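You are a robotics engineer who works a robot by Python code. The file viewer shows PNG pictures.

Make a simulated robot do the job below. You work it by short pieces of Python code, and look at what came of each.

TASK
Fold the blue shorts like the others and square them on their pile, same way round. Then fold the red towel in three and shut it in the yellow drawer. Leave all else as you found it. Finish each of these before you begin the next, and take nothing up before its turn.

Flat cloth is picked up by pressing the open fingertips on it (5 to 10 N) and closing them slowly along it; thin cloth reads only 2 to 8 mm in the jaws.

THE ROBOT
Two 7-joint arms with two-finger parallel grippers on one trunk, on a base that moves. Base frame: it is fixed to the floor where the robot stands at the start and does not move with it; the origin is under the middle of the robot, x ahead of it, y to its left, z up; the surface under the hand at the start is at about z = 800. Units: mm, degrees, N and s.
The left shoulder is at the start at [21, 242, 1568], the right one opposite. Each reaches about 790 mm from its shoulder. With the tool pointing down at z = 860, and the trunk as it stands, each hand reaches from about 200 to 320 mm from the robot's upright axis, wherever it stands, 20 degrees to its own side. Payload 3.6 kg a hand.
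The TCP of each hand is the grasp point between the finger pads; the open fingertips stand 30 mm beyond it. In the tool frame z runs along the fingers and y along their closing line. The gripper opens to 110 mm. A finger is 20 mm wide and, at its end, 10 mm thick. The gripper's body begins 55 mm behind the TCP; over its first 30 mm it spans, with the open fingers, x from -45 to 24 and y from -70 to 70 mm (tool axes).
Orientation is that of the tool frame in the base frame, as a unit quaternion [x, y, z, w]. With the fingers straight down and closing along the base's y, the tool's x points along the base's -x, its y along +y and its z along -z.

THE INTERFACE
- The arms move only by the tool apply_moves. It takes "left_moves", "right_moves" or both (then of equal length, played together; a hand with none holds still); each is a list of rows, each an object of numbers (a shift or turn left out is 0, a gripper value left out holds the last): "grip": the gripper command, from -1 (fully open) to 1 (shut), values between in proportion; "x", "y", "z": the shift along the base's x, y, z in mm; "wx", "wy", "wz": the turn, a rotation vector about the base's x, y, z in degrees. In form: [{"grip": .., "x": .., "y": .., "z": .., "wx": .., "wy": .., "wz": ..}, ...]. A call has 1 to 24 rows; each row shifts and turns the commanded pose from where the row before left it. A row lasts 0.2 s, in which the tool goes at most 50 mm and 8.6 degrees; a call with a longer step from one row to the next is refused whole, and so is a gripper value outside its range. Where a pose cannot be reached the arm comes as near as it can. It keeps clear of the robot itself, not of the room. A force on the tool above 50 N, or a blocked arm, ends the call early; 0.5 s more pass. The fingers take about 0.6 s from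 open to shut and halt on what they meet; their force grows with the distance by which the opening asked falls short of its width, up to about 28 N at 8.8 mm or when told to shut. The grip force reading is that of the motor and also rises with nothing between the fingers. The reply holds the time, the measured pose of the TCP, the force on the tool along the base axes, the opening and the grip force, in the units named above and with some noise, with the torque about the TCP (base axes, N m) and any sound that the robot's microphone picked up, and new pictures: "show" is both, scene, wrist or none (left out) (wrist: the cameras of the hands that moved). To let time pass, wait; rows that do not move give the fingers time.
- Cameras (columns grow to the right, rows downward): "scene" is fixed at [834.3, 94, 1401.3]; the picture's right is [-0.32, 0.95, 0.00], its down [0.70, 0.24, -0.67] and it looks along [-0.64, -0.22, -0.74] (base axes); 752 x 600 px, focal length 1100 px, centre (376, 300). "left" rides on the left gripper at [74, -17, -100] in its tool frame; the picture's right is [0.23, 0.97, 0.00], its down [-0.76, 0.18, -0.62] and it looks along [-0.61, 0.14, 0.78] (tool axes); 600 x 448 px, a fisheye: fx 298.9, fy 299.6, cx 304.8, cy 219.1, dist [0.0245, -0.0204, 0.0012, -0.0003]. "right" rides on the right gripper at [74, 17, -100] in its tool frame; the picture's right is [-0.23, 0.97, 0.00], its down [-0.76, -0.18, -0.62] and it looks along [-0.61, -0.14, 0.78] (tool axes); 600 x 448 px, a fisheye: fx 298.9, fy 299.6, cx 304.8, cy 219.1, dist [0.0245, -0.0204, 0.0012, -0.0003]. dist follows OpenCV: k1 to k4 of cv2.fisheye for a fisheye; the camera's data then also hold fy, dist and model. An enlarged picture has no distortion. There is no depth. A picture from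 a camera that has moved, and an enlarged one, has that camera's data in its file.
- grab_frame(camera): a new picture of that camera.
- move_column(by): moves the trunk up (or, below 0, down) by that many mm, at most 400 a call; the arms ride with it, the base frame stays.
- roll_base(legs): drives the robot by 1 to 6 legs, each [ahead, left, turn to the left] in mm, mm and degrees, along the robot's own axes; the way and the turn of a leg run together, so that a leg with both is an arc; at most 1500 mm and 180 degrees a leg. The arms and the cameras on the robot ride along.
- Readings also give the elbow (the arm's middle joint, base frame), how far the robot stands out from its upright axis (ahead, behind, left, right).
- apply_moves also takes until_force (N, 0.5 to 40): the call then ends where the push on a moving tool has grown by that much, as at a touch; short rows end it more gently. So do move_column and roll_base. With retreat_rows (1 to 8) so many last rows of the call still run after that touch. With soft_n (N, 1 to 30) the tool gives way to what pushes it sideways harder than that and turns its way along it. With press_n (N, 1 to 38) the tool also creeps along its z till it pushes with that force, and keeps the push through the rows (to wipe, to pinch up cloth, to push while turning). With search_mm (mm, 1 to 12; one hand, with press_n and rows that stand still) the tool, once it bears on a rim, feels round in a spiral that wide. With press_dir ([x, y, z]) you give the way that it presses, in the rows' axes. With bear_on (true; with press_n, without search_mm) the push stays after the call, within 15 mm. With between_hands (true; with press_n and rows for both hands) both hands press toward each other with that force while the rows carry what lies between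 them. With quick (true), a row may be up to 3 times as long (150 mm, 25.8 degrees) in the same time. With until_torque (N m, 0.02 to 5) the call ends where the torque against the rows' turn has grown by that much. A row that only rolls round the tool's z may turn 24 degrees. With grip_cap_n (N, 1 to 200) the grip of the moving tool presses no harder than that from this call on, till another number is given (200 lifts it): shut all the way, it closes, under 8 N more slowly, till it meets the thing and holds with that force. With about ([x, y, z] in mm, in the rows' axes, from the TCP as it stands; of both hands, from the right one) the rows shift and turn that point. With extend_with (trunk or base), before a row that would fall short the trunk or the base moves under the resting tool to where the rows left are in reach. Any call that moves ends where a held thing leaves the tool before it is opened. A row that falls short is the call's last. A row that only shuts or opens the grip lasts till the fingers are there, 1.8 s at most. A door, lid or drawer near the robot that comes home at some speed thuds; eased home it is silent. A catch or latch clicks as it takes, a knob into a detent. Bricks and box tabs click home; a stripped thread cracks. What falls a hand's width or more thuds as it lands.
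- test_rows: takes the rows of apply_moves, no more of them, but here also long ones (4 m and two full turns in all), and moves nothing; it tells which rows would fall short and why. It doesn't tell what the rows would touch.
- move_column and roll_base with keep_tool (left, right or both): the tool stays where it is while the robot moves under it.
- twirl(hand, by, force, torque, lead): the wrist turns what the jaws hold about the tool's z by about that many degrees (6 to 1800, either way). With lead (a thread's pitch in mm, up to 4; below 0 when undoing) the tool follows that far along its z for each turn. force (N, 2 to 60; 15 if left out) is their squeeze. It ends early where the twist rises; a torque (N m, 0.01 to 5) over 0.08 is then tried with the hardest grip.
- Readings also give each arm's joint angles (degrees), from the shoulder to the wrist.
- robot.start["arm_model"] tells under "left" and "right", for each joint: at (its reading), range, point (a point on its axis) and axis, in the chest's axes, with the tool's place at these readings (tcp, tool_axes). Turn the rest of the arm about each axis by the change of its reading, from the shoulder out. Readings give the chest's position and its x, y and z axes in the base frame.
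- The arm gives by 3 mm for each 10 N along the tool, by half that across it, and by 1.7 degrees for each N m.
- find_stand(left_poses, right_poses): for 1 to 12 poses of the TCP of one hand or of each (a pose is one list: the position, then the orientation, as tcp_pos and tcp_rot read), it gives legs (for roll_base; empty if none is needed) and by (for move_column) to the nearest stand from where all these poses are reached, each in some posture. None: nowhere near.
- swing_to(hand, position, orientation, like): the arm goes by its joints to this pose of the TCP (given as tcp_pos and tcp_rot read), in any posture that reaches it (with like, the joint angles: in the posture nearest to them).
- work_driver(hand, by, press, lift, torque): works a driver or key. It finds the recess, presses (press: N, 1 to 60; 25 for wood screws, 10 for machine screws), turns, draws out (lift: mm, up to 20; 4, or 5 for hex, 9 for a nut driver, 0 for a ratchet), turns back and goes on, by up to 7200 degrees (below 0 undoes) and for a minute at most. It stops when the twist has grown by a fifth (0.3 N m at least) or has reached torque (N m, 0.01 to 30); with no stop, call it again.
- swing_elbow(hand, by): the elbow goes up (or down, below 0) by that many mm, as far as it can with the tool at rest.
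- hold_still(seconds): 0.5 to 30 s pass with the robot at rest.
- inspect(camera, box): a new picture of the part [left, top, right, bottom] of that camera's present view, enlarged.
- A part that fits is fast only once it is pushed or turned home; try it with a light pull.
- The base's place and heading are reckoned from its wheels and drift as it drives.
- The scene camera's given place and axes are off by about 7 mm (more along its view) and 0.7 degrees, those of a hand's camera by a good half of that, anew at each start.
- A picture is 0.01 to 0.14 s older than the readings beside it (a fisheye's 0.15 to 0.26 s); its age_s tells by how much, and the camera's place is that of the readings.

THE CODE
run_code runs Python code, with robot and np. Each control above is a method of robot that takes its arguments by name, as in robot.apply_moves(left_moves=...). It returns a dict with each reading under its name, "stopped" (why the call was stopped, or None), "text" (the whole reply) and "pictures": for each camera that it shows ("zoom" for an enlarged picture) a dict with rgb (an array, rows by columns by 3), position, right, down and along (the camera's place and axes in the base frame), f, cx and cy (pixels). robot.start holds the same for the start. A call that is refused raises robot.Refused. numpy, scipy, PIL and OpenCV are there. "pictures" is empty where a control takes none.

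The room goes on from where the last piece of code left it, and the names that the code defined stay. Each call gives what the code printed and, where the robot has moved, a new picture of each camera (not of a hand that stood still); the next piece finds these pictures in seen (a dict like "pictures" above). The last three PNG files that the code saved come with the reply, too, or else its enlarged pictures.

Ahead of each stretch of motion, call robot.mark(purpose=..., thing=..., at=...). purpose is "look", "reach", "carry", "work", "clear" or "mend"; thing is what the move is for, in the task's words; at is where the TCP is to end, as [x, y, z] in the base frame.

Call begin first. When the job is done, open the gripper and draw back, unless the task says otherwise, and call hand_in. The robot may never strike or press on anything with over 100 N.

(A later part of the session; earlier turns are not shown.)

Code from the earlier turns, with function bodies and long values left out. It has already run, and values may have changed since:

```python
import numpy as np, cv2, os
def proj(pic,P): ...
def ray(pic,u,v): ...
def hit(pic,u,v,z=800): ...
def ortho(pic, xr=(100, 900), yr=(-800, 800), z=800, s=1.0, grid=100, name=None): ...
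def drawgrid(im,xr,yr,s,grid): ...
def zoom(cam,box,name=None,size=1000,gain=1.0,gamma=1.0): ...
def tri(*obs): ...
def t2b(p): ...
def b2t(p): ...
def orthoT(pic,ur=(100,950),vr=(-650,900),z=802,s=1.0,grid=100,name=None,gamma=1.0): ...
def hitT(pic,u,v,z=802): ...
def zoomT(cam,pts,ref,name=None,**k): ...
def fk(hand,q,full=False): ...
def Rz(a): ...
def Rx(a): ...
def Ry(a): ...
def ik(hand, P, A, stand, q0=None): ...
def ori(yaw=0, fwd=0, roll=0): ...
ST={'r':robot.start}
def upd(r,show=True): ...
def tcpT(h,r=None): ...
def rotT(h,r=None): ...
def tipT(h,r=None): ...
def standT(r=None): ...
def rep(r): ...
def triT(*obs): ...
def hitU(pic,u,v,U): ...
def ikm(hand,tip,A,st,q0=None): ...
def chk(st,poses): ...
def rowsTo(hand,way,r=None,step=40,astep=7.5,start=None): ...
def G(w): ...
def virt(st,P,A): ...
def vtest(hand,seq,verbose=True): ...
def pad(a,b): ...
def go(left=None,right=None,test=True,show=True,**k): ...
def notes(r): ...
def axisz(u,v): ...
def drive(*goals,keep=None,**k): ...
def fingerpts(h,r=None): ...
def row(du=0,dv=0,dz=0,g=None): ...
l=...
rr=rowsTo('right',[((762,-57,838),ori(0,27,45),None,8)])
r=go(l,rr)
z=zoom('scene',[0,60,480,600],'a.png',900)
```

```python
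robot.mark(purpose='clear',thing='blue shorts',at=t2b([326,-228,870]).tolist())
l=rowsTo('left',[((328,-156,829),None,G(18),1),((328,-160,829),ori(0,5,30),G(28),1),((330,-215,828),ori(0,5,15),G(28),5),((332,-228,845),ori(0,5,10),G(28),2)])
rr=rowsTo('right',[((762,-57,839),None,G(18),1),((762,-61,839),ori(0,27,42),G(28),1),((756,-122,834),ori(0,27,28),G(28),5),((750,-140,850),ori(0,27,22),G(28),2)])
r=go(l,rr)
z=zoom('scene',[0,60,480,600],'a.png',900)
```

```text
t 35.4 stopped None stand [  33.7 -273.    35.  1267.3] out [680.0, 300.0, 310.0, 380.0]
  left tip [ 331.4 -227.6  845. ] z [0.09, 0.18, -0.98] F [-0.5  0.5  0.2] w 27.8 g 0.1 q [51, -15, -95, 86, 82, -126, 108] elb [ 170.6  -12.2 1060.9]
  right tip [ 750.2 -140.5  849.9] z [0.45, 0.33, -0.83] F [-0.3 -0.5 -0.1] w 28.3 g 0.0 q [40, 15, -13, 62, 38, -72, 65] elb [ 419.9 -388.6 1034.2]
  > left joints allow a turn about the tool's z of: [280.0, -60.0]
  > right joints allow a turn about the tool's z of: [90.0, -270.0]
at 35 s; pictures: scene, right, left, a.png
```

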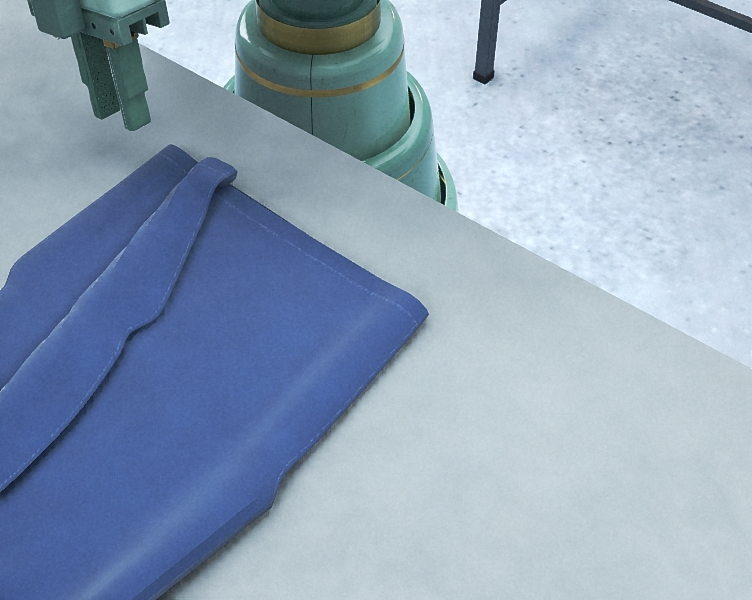

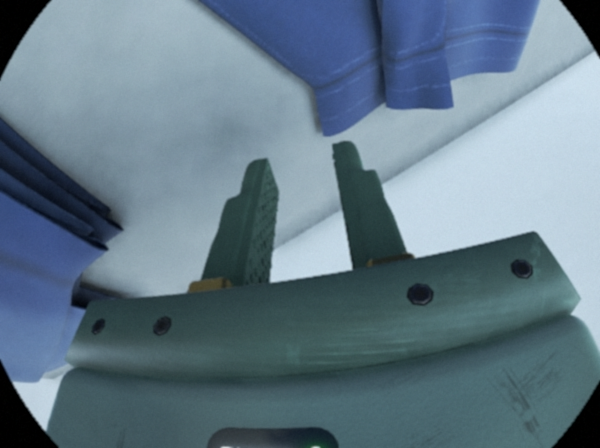

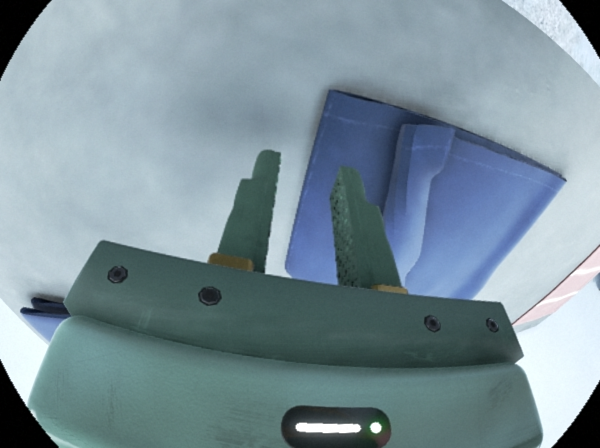

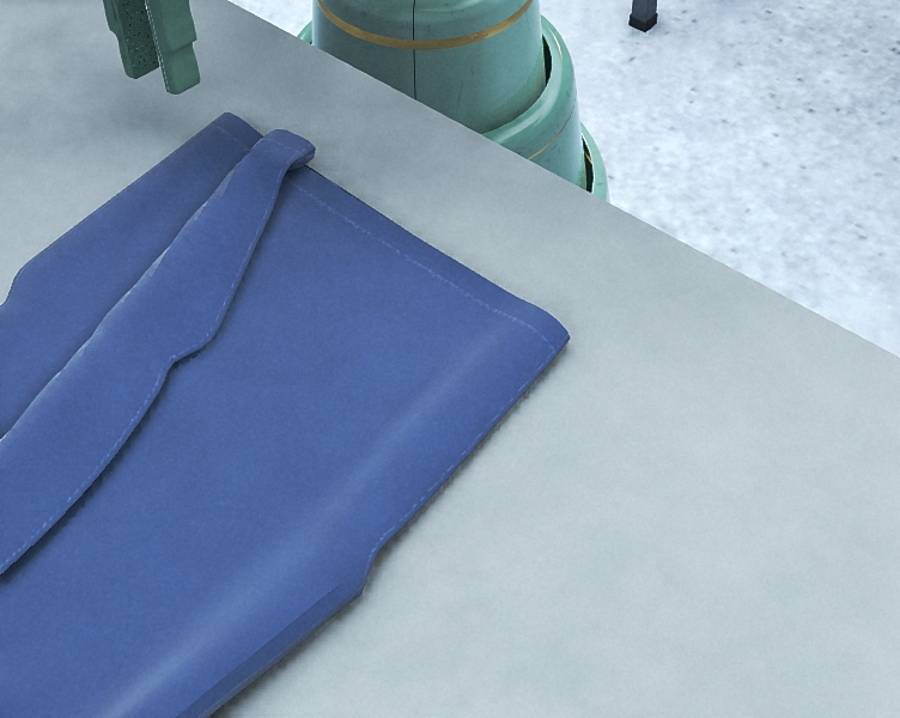

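```python
S7=dict(seen)
ZL=zoom('left',[320,70,480,300],'a.png',900,gamma=0.8); ZR=zoom('right',[250,0,560,150],'b.png',900,gamma=0.8)
ZS=zoom('scene',[0,120,300,520],'c.png',700)
print(b2t(ZL['position']),b2t(ZR['position']))
```

```text
[ 244.9 -265.5  962.6] [ 626.  -155.4  932.2]
at 35 s; pictures: a.png, b.png, c.png
```

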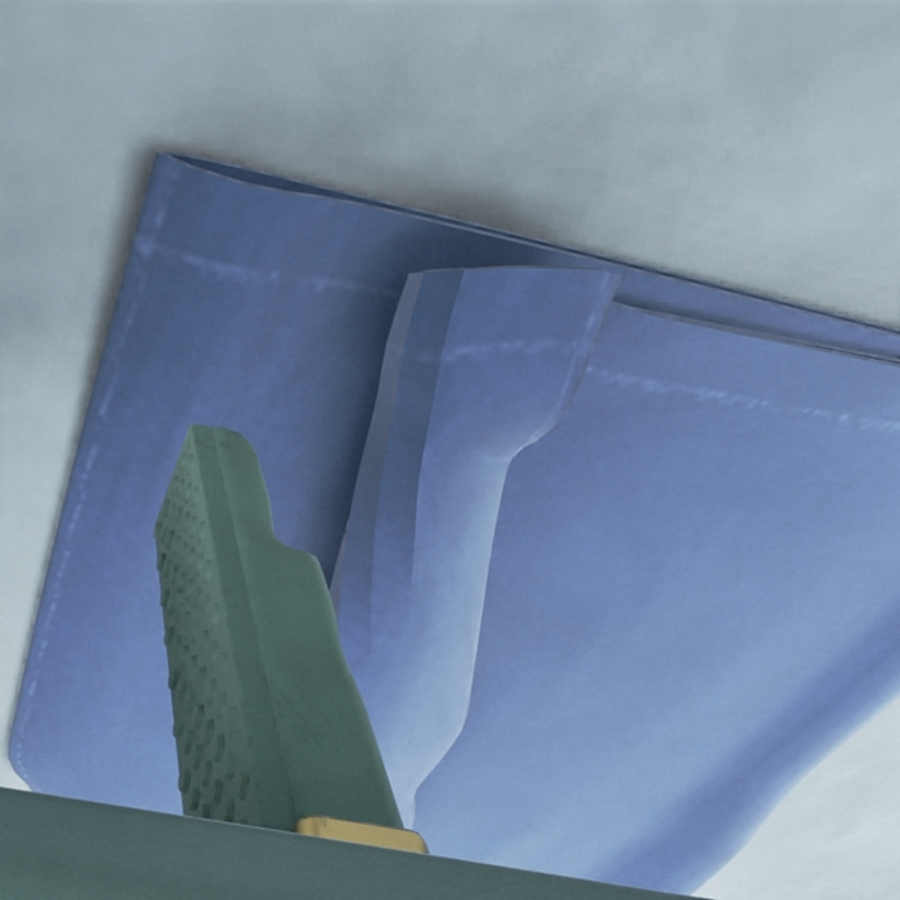

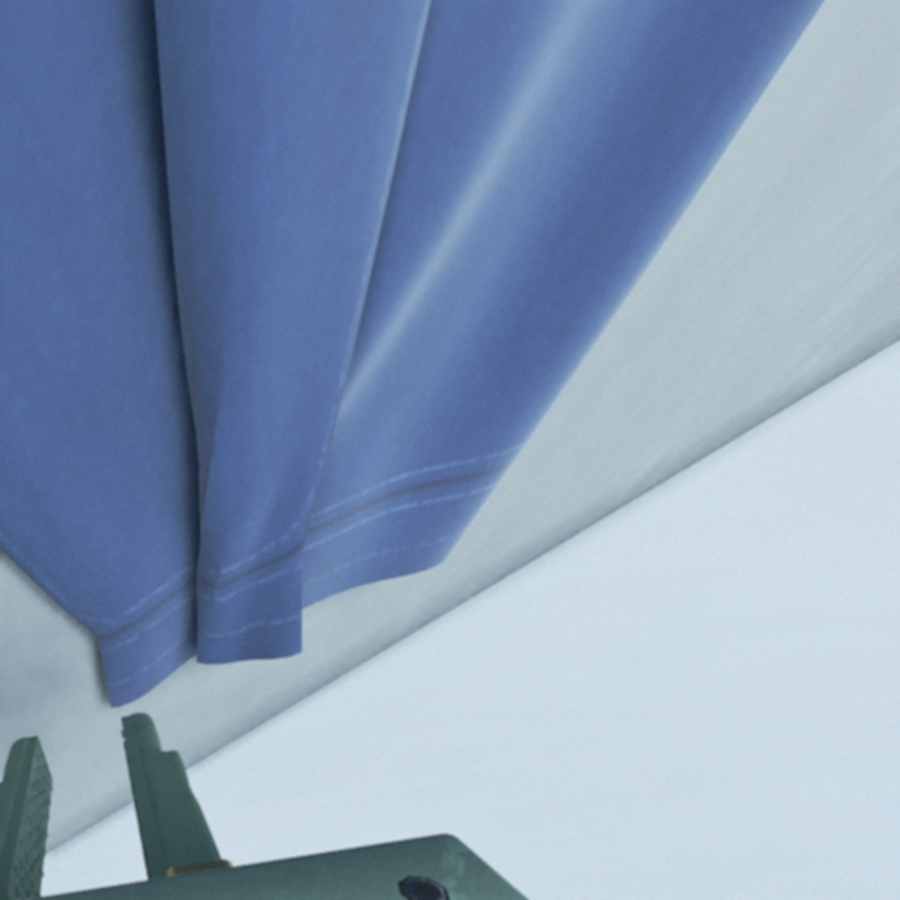

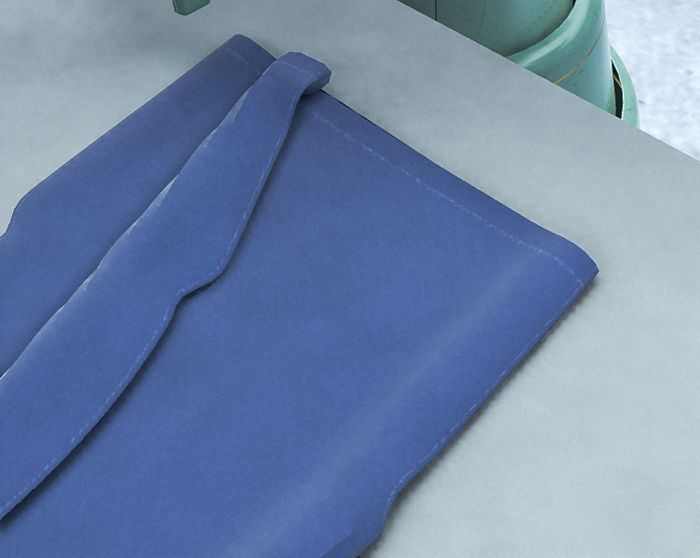

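```python
orthoT(S7['scene'],(260,640),(-260,160),z=822,s=2.2,grid=20,name='c.png')
c=standT()
print(vtest('right',[(c,(520,-20,860),ori(-90,0,10)),(c,(520,-25,814),ori(-90,0,10)),(c,(520,-215,822),ori(-90,0,0))]))
print(vtest('right',[(c,(520,-20,860),ori(-90,0,5)),(c,(520,-25,814),ori(-90,0,5)),(c,(520,-215,822),ori(-90,0,0))]))
l=rowsTo('left',[((335,-190,880),ori(-15,3,5),G(60),2),((350,130,900),ori(-90,0,0),G(100),11)])
rr=rowsTo('right',[((730,-130,875),ori(-12,24,20),G(60),2),((520,-22,862),ori(-90,0,8),-1,11)])
print(robot.test_rows(left_moves=l,right_moves=rr)['text'])
```

```text
right hand would fall short: row 1, 2, 3 (row 1: joint 3, 7 at its end (1 is at the shoulder); short by 31.0 mm and 11.0 degrees; another posture of the arm reaches the last pose)
right hand would fall short: row 1, 2, 3 (row 1: joint 3, 7 at its end (1 is at the shoulder); short by 32.0 mm and 11.0 degrees; another posture of the arm reaches the last pose)
right hand would fall short: row 13 (row 13: the arm would meet the robot's body; short by 10.0 mm and 4.0 degrees; another posture of the arm reaches the last pose; with extend_with the robot looks for a place from which the rows are in reach)
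at 35 s; pictures: scene, c.png
```

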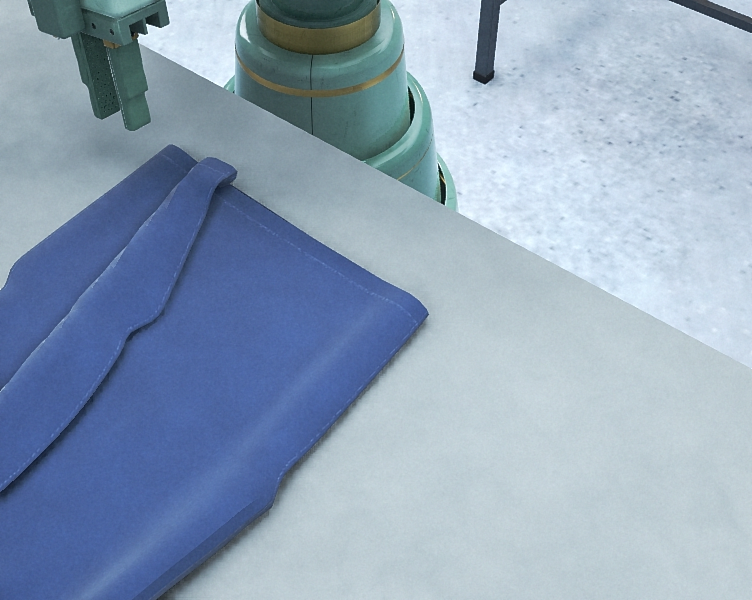

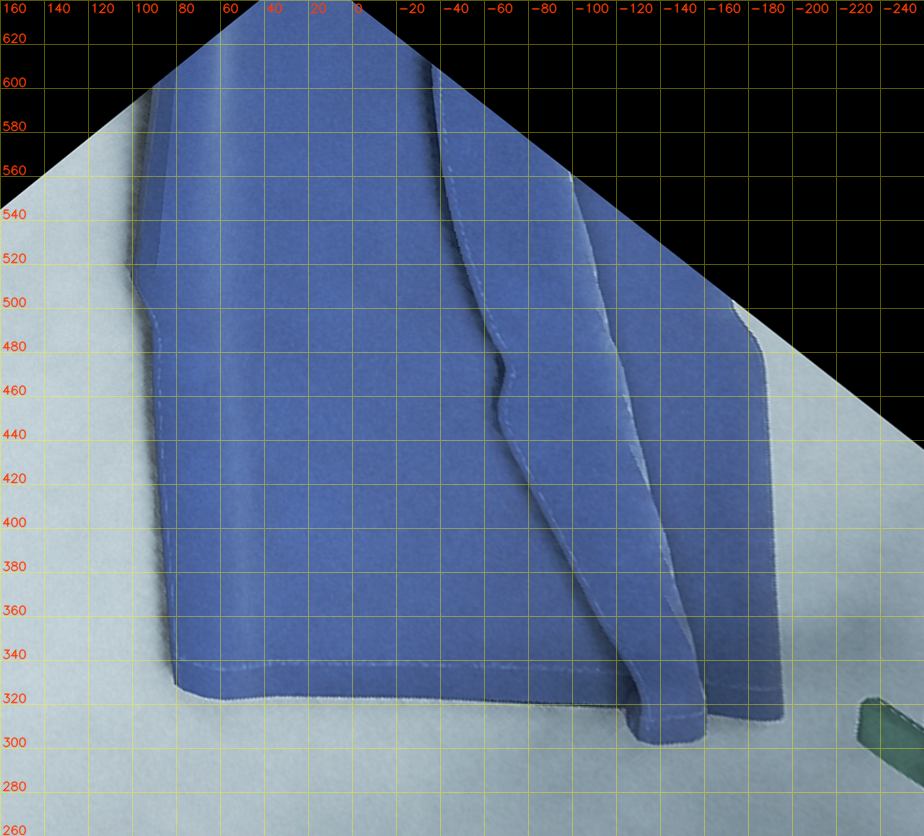

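```python
c=standT(); stB=(45,-50,10,c[3])
Pl,Al=virt(stB,(440,195,895),ori(-90,0,0)); Pr,Ar=virt(stB,(520,-15,868),ori(-90,0,4))
print(Pl,Pr)
l=rowsTo('left',[((335,-195,880),ori(-10,3,5),G(60),2),(Pl,Al,G(100),9)])
rr=rowsTo('right',[((730,-130,880),ori(-10,24,20),G(60),2),(Pr,Ar,-1,9)])
print(robot.test_rows(left_moves=l,right_moves=rr)['text'])
print(vtest('right',[(stB,(520,-15,868),ori(-90,0,4)),(stB,(520,-20,814),ori(-90,0,0)),(stB,(520,-215,822),ori(-90,0,0)),(stB,(490,-140,808),ori(-90,0,0))]))
print(vtest('left',[(stB,(440,195,895),ori(-90,0,0)),(stB,(500,45,808),ori(-90,0,-10))]))
```

```text
[288.5 115.8 895. ] [449.6 -40.9 868. ]
every row is in reach
right hand would fall short: row 3, 4 (row 3: joint 3, 7 at its end (1 is at the shoulder); short by 171.0 mm and 1.0 degrees; another posture of the arm reaches the last pose)
every row is in reach
at 35 s; pictures: scene
```

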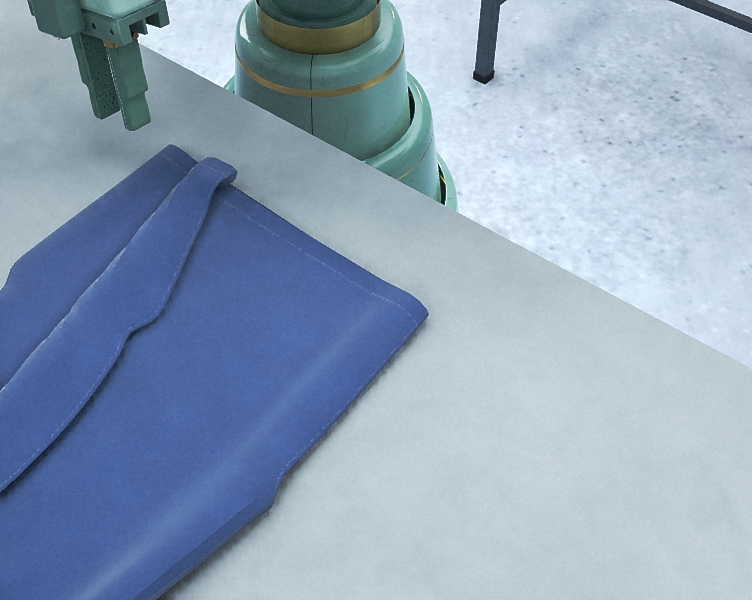

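```python
qr=ST['r']['right_joint angles']; ql=ST['r']['left_joint angles']
def chk2(h,seq,q):
    for st,P,A in seq:
        q,e,d,pts=ik(h,np.array(P)-30*A[:,2],A,st,q)
        print('  ',h[0],st[:3],P,np.round(q).astype(int),'err',round(e),'d',round(d),'elbT',np.round(pts[3]))
stC=(330,-860,60,1300)
for yw in (-90,90):
    print('yaw',yw)
    chk2('right',[(stB,(600,-100,868),ori(yw/2,10,0)),(stB,(520,-15,868),ori(yw,0,4)),(stB,(520,-215,822),ori(yw,0,0)),(stB,(490,-140,808),ori(yw,0,0)),(stB,(490,-140,1100),ori(yw,0,0)),(stC,(790,-420,1100),ori(yw+90,0,0)),(stC,(790,-500,860),ori(yw+90,0,35))],qr)
    chk2('left',[(stB,(440,100,868),ori(yw/2,0,0)),(stB,(500,45,808),ori(yw,0,0)),(stB,(500,45,1100),ori(yw,0,0)),(stC,(600,-420,1100),ori(yw+90,0,0)),(stC,(600,-500,860),ori(yw+90,0,35))],ql)
```

```text
yaw -90
   r (45, -50, 10) (600, -100, 868) [  46    4  -37   62   60 -121  125] err 0 d 544 elbT [ 344. -249. 1066.]
   r (45, -50, 10) (520, -15, 868) [  32  -16  -12   73   46 -134  167] err 0 d 518 elbT [ 269. -162. 1029.]
   r (45, -50, 10) (520, -215, 822) [  21   -4    5   87   45 -136  146] err 0 d 476 elbT [ 237. -242.  986.]
   r (45, -50, 10) (490, -140, 808) [  17  -11   -2   87   38 -132  151] err 0 d 475 elbT [ 212. -206.  983.]
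   r (45, -50, 10) (490, -140, 1100) [  29  -20   -3  115   43 -161  161] err 115 d 413 elbT [ 253. -149. 1027.]
   r (330, -860, 60) (790, -420, 1100) [  78  -10   15   29   34 -135  112] err 0 d 595 elbT [ 663. -674. 1265.]
   r (330, -860, 60) (790, -500, 860) [ 22 -11  22  83  36 -91  66] err 0 d 490 elbT [ 574. -819. 1024.]
   l (45, -50, 10) (440, 100, 868) [  52   20  -71   91   92 -114   46] err 0 d 464 elbT [ 247.  316. 1087.]
   l (45, -50, 10) (500, 45, 808) [ 59   3 -84  58  89 -91 -17] err 0 d 554 elbT [ 290.  227. 1108.]
   l (45, -50, 10) (500, 45, 1100) [  83    8  -69   78  131 -137   19] err 0 d 503 elbT [ 326.  262. 1239.]
   l (330, -860, 60) (600, -420, 1100) [  85   -2  -76   55  120 -122   38] err 0 d 559 elbT [ 318. -472. 1282.]
   l (330, -860, 60) (600, -500, 860) [  52  -12  -91   62   56 -110   56] err 0 d 545 elbT [ 327. -565. 1113.]
yaw 90
   r (45, -50, 10) (600, -100, 868) [  44   14  -39   70   71 -109   30] err 0 d 526 elbT [ 341. -299. 1061.]
   r (45, -50, 10) (520, -15, 868) [  47    8  -54   73   82 -116    6] err 0 d 518 elbT [ 347. -262. 1069.]
   r (45, -50, 10) (520, -215, 822) [  30   28  -37   87   79 -119  -10] err 0 d 476 elbT [ 287. -387. 1033.]
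   r (45, -50, 10) (490, -140, 808) [  33   23  -48   87   77 -115    0] err 0 d 475 elbT [ 297. -356. 1030.]
   r (45, -50, 10) (490, -140, 1100) [  81   37  -69  105  138 -137   38] err 0 d 413 elbT [ 396. -401. 1237.]
   r (330, -860, 60) (790, -420, 1100) [  87    7  -69   29  111 -120  -59] err 0 d 595 elbT [ 715. -698. 1293.]
   r (330, -860, 60) (790, -500, 860) [ 57  44 -89  83  64 -37 -58] err 0 d 490 elbT [ 822. -883. 1169.]
   l (45, -50, 10) (440, 100, 868) [  48   19  -66   91   91 -119  136] err 0 d 464 elbT [ 239.  308. 1073.]
   l (45, -50, 10) (500, 45, 808) [  41   -5  -46   58   61 -111  157] err 0 d 554 elbT [ 245.  181. 1048.]
   l (45, -50, 10) (500, 45, 1100) [ 113    7 -115   78  144  -90  169] err 0 d 503 elbT [ 308.  253. 1380.]
   l (330, -860, 60) (600, -420, 1100) [ 118   -5 -141   69  161  -60  169] err 54 d 559 elbT [ 310. -499. 1428.]
   l (330, -860, 60) (600, -500, 860) [  77  -20 -144   36  135  -53  169] err 136 d 545 elbT [ 374. -546. 1213.]
at 35 s; pictures: none, as the robot has not moved
```

```python
Pl,Al=virt(stB,(440,190,895),ori(-90,0,0)); Pr,Ar=virt(stB,(520,-15,868),ori(90,0,3))
l=rowsTo('left',[((335,-195,880),ori(-10,3,5),G(60),2),(Pl,Al,G(100),14)])
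rr=rowsTo('right',[((730,-130,880),ori(13,24,20),G(60),2),(Pr,Ar,-1,14)])
print(vtest('right',[(stB,(520,-15,868),ori(90,0,3)),(stB,(520,-20,814),ori(90,0,0)),(stB,(520,-215,822),ori(90,0,0)),(stB,(490,-140,808),ori(90,0,0))]))
robot.mark(purpose='mend',thing='blue shorts',at=t2b([520,-20,844]).tolist())
r=go(l,rr)
if r: r=drive(stB[:3])
```

```text
every row is in reach
t 39.2 stopped None stand [  33.8 -273.1   35.  1267.1] out [540.0, 300.0, 480.0, 330.0]
  left tip [290.8 111.3 894.5] z [-0.0, -0.0, -1.0] F [-0.1  0.   0.2] w 99.8 g 0.1 q [54, 35, -64, 104, 99, -119, -1] elb [  17.1  204.2 1097.1]
  right tip [449.2 -40.5 867.9] z [-0.02, 0.05, -1.0] F [-0.2  0.2  0.3] w 109.7 g 0.1 q [44, 7, -47, 82, 80, -129, 14] elb [ 398.5 -330.5 1037. ]
  > left joints allow a turn about the tool's z of: [170.0, -170.0]
  > right joints allow a turn about the tool's z of: [170.0, -180.0]
t 41.3 stopped None stand [  45.6  -56.8   10.1 1267.1] out [540.0, 300.0, 480.0, 330.0]
  left tip [442.  181.4 895. ] z [-0.0, -0.0, -1.0] F [-0.2  0.3  0.2] w 99.8 g 0.0 q [54, 35, -64, 104, 99, -119, -1] elb [ 234.1  382.4 1098.1]
  right tip [520.5 -23.8 867.7] z [0.0, 0.05, -1.0] F [0.3 0.4 0.2] w 109.7 g 0.1 q [44, 7, -47, 82, 80, -128, 14] elb [ 350.1 -265.  1037. ]
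at 41 s; pictures: scene, right, left
```

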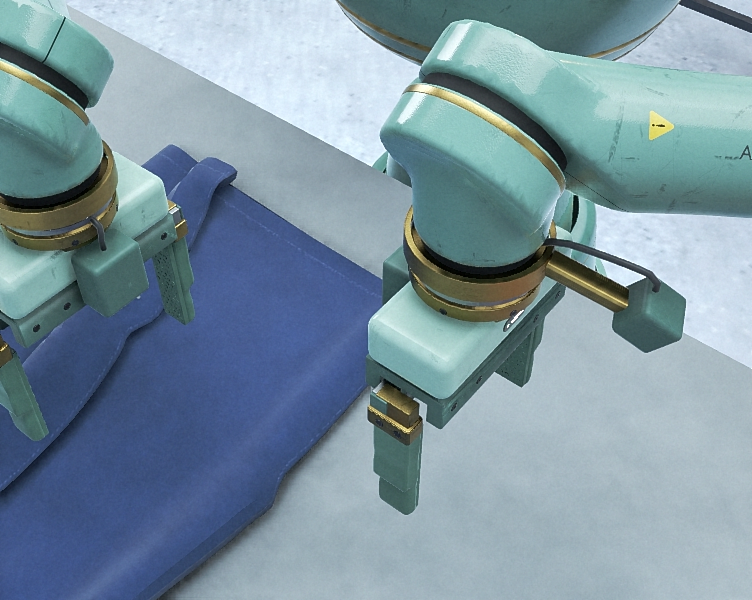

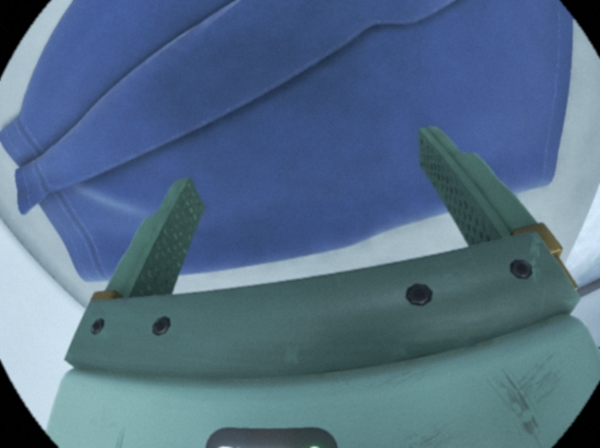

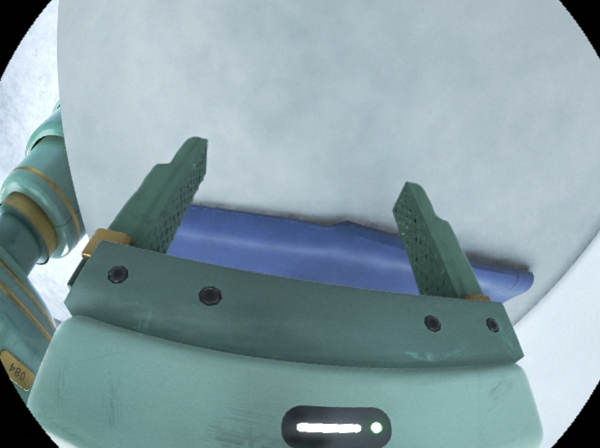

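```python
S8=dict(seen)
Z=zoom('right',[0,0,600,280]); 
orthoT(S8['right'],(260,860),(-260,160),z=815,s=1.7,grid=20,name='a.png')
orthoT(Z,(260,860),(-260,160),z=812,s=1.7,grid=20,name='b.png')
print(triT((S8['right'],378,25),(S7['scene'],128,331)))
```

```text
(array([464.5, -81.5, 809.1]), [2.1, 2.1])
at 41 s; pictures: a.png, b.png
```

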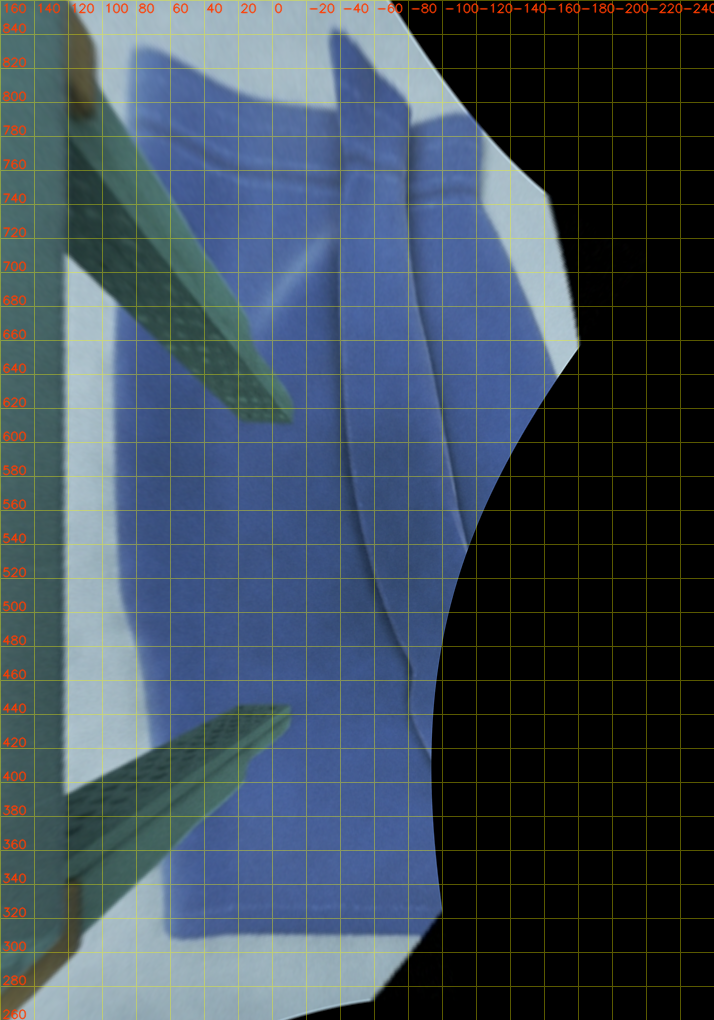

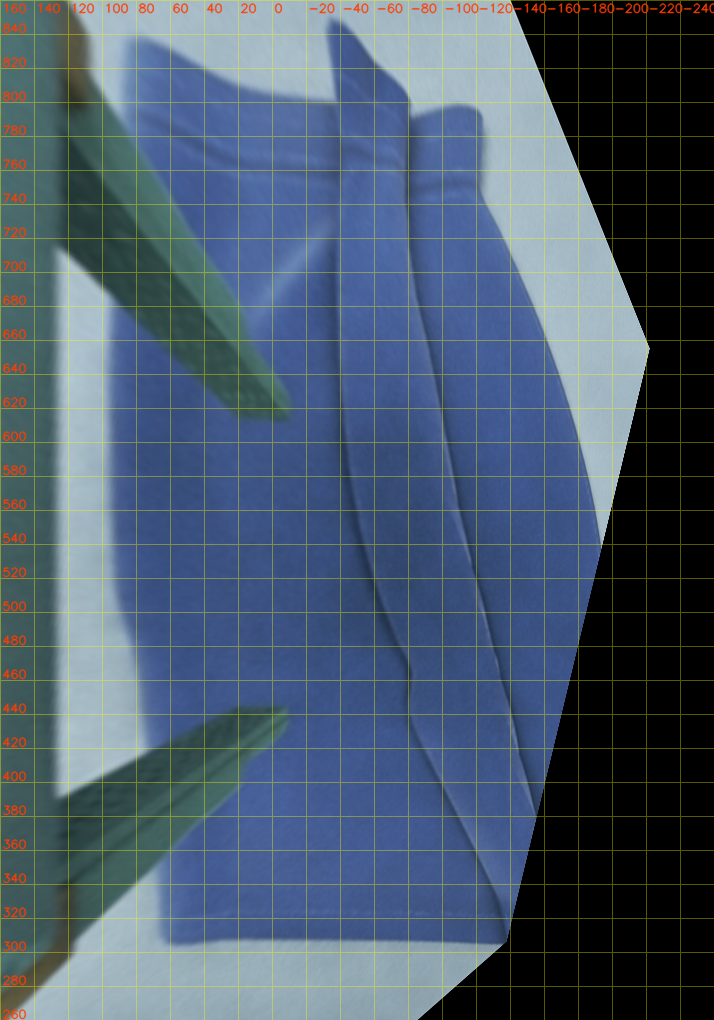

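```python
rr=rowsTo('right',[((515,-30,826),ori(102,0,0),None,3)])
r=go(None,rr,show=False)
rr=[row(0,0,-5)]*5+[row(0,0,3)]
r=go(None,rr,test=False,until_force=1.5,retreat_rows=1)
```

```text
> right joints allow a turn about the tool's z of: [170.0, -170.0]
t 45.6 stopped None stand [  45.5  -57.2   10.1 1267. ] out [540.0, 300.0, 480.0, 330.0]
  left tip [441.7 180.8 895.6] z [-0.0, -0.0, -1.0] F [-0.2  0.3  0. ] w 99.8 g 0.0 q [54, 35, -64, 104, 99, -119, -1] elb [ 234.3  381.5 1098. ]
  right tip [514.5 -30.6 812.1] z [-0.0, 0.0, -1.0] F [-0.3  0.1  0.1] w 109.7 g 0.0 q [43, 6, -51, 75, 72, -117, -6] elb [ 341.9 -262.7 1030.1]
  > right joints allow a turn about the tool's z of: [170.0, -170.0]
  > a touch in row 5; it went on from row 6
at 46 s; pictures: scene, right
```

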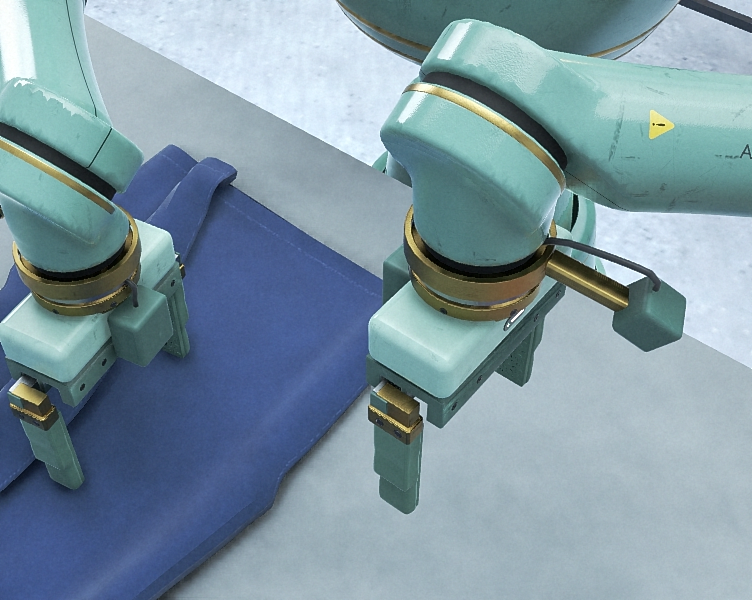

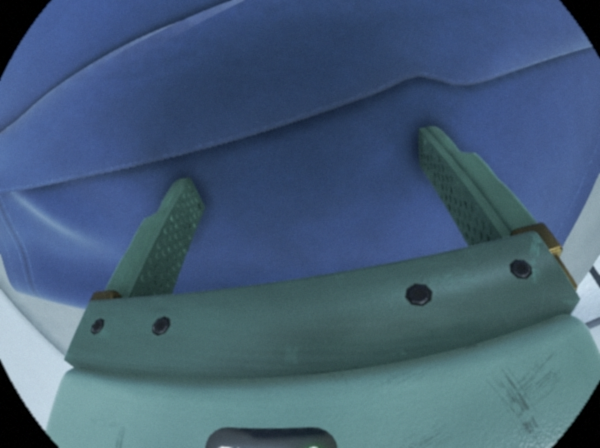

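```python
rr=rowsTo('right',[((530,-110,812),None,None,6),((535,-135,814),None,None,2)])
r=go(None,rr)
z=zoom('right',[0,0,600,280],'a.png',900)
```

```text
t 47.6 stopped None stand [  45.5  -57.2   10.1 1267. ] out [540.0, 300.0, 480.0, 410.0]
  left tip [441.8 180.7 895.5] z [-0.0, -0.0, -1.0] F [-0.3  0.2  0.5] w 99.8 g 0.0 q [54, 35, -64, 104, 99, -119, -1] elb [ 234.3  381.5 1098. ]
  right tip [ 535.2 -134.9  814. ] z [-0.0, 0.0, -1.0] F [-0.2 -0.4  0.1] w 109.7 g 0.1 q [39, 21, -46, 84, 78, -118, -13] elb [ 334.1 -344.1 1030. ]
  > right joints allow a turn about the tool's z of: [210.0, -160.0]
at 48 s; pictures: scene, right, a.png
```

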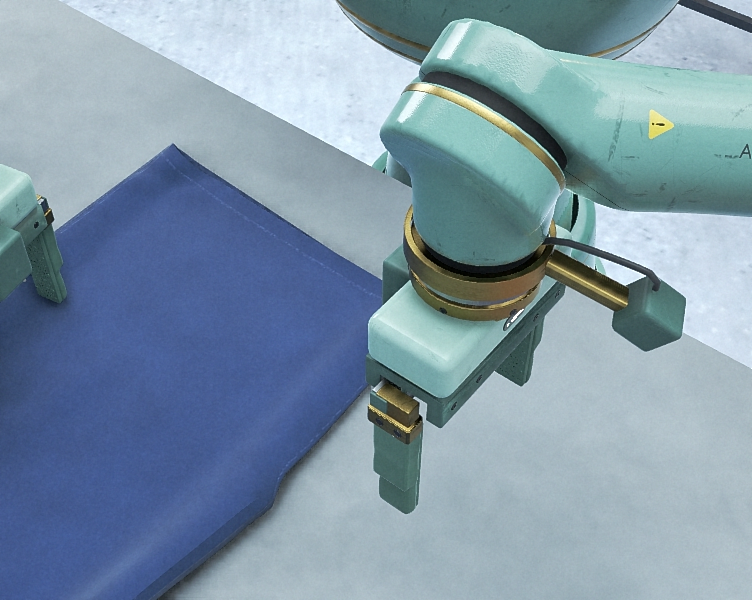

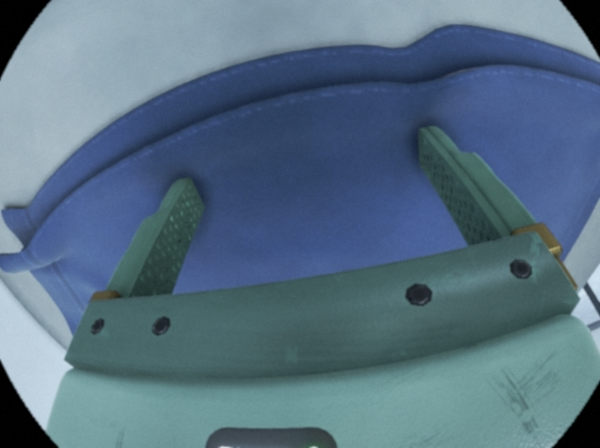

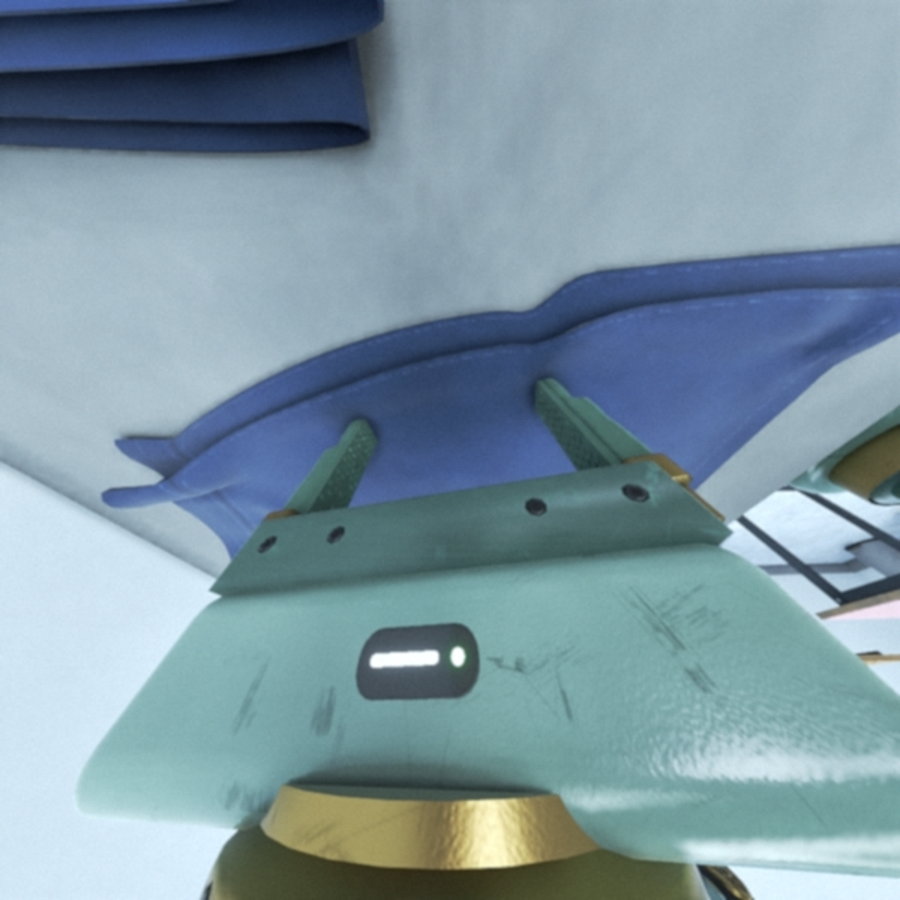

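```python
S9=dict(seen)
orthoT(z,(260,860),(-300,160),z=810,s=1.7,grid=20,name='a.png'); Z9=z
Z9w=zoom('right',[0,170,110,330],'b.png',900,gamma=0.8)
Z9l=zoom('left',[100,170,560,330]); orthoT(Z9l,(260,860),(-100,160),z=812,s=1.7,grid=20,name='c.png')
```

```text
at 48 s; pictures: a.png, b.png, c.png
```

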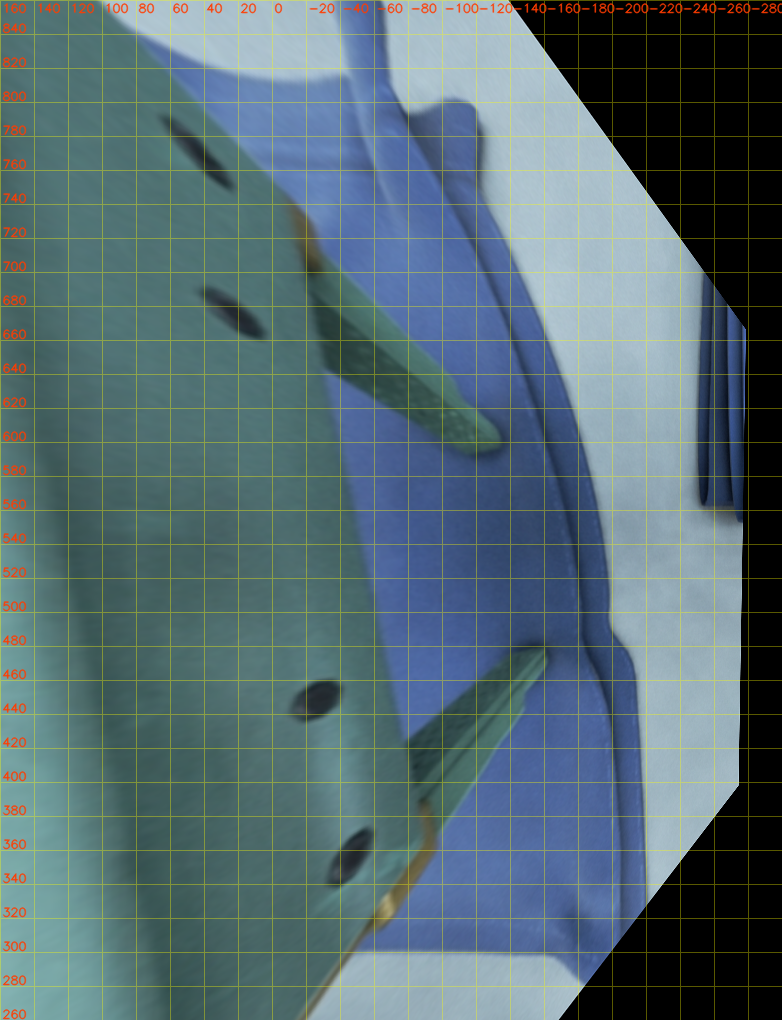

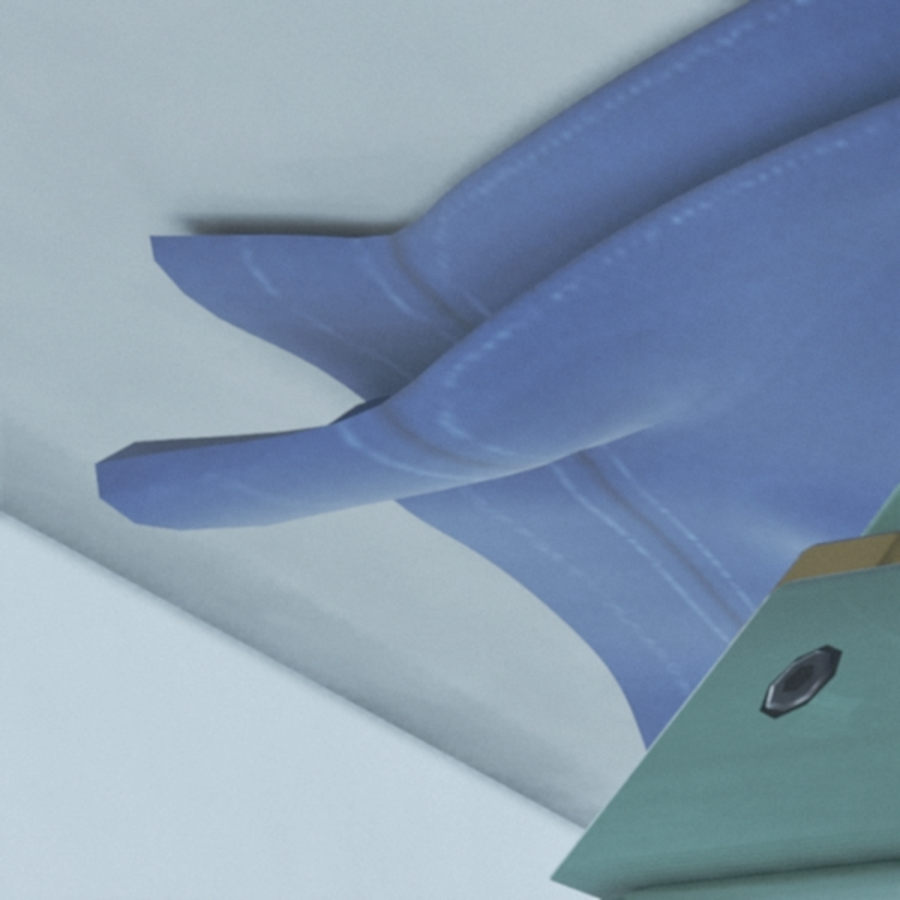

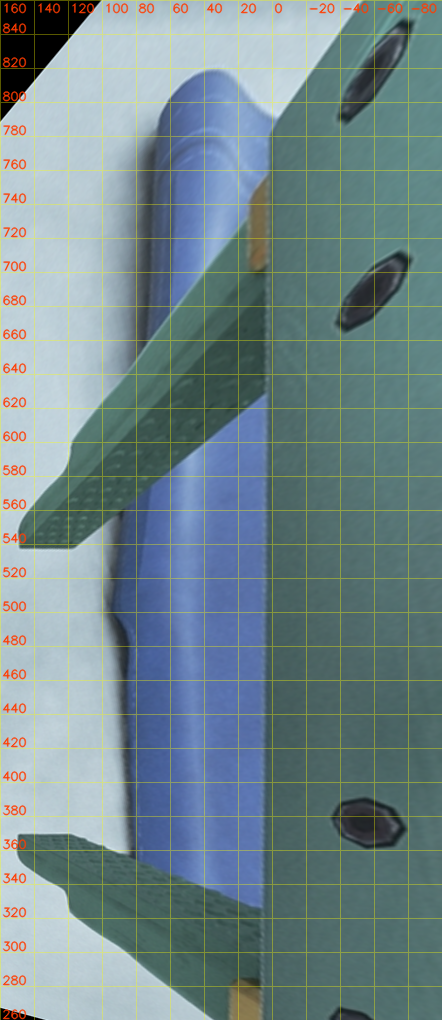

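```python
robot.mark(purpose='reach',thing='blue shorts',at=t2b([508,-135,839]).tolist())
l=rowsTo('left',[((505,75,860),ori(-87,0,0),-1,4),((517,48,830),ori(-87,0,0),-1,2)])
rr=rowsTo('right',[((527,-133,826),ori(99,0,0),-1,2),((508,-133,826),ori(93,0,0),-1,4)])
r=go(l,rr)
if r:
    l=[row(0,0,-8)]+[row()]*7; rr=[row(0,0,-4)]+[row()]*7
    r=go(l,rr,press_n=8,press_dir=[0,0,-1])
```

```text
t 49.4 stopped None stand [  45.5  -57.3   10.1 1267. ] out [560.0, 300.0, 320.0, 420.0]
  left tip [516.9  48.4 829.6] z [-0.01, -0.0, -1.0] F [-0.3  0.3  0. ] w 109.9 g 0.1 q [56, 6, -68, 68, 83, -108, -8] elb [ 299.1  236.7 1076.9]
  right tip [ 507.6 -132.5  825.6] z [0.01, -0.0, -1.0] F [ 0.  -0.2  0.2] w 109.7 g 0.2 q [36, 22, -47, 93, 80, -123, 4] elb [ 323.4 -355.7 1023.1]
  > left joints allow a turn about the tool's z of: [160.0, -180.0]
  > right joints allow a turn about the tool's z of: [190.0, -170.0]
t 51.1 stopped None stand [  45.5  -57.2   10.1 1267.2] out [560.0, 300.0, 320.0, 410.0]
  left tip [516.4  47.8 805.1] z [0.0, -0.0, -1.0] F [1.  0.  5.7] w 109.7 g 0.1 q [54, 5, -69, 64, 79, -102, -12] elb [ 294.3  228.7 1070. ]
  right tip [ 507.7 -133.3  807.6] z [0.01, -0.0, -1.0] F [-2.2 -0.8  9.4] w 109.7 g 0.1 q [36, 22, -47, 90, 76, -118, 0] elb [ 319.4 -352.9 1020. ]
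  > left joints allow a turn about the tool's z of: [160.0, -190.0]
  > right joints allow a turn about the tool's z of: [190.0, -170.0]
at 51 s; pictures: scene, right, left
```

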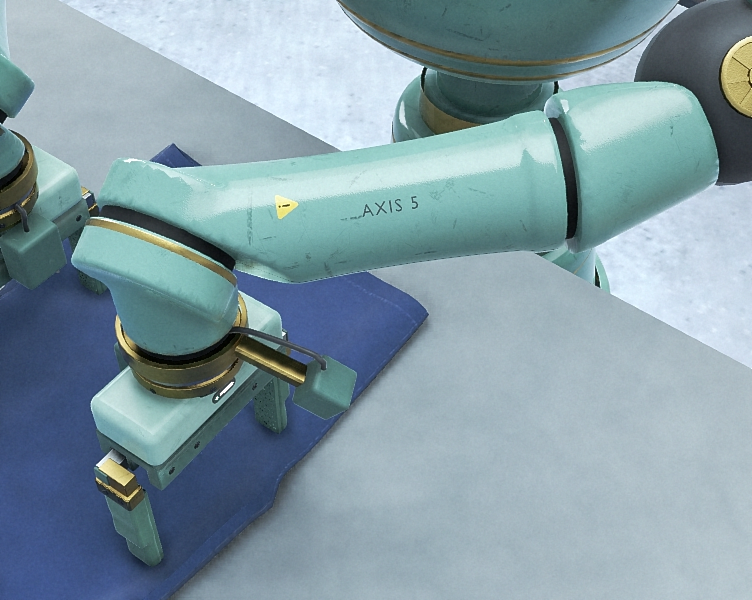

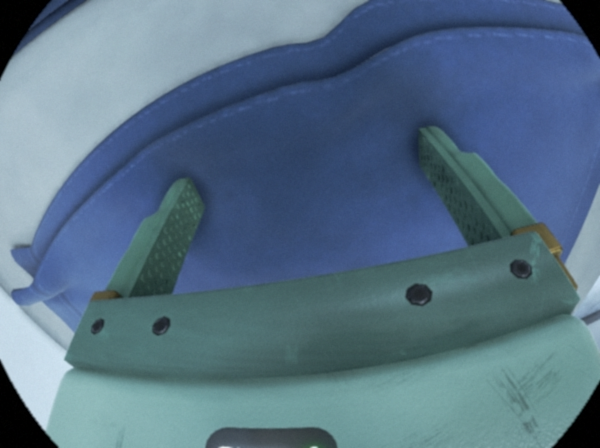

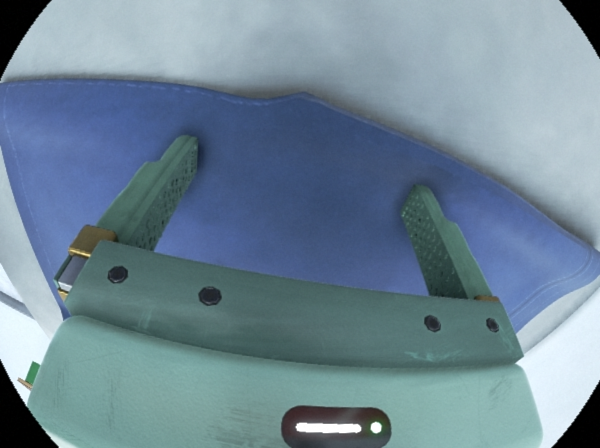

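```python
print(b2t(r['left_moment'])*100,b2t(r['right_moment'])*100)
S10=dict(seen)
robot.mark(purpose='work',thing='blue shorts',at=t2b([508,-133,838]).tolist())
ws=np.linspace(110,0,19)[1:]
cl=[row(g=G(w)) for w in ws]+[row(g=1)]*2
r=go(cl,cl,press_n=8,press_dir=[0,0,-1])
ZL=zoom('left',[170,20,450,280],'a.png',800,gamma=0.8); ZR=zoom('right',[170,0,450,280],'b.png',800,gamma=0.8)
```

```text
[-2.4 -5.1 -4. ] [-5.9 19.1  1. ]
t 58.7 stopped None stand [  45.5  -57.2   10.1 1267.1] out [540.0, 300.0, 320.0, 410.0]
  left tip [516.6  46.4 806.1] z [0.0, -0.01, -1.0] F [ 0.1 -1.6  7.9] w 11.7 g 23.9 q [54, 4, -69, 64, 79, -103, -12] elb [ 294.9  228.  1069.8]
  right tip [ 507.5 -131.7  809.4] z [0.0, 0.0, -1.0] F [1.6 2.  7.9] w 11.5 g 25.8 q [36, 22, -47, 90, 77, -119, 0] elb [ 320.4 -352.7 1020.1]
  > left joints allow a turn about the tool's z of: [160.0, -190.0]
  > right joints allow a turn about the tool's z of: [190.0, -170.0]
at 59 s; pictures: scene, right, left, a.png, b.png
```

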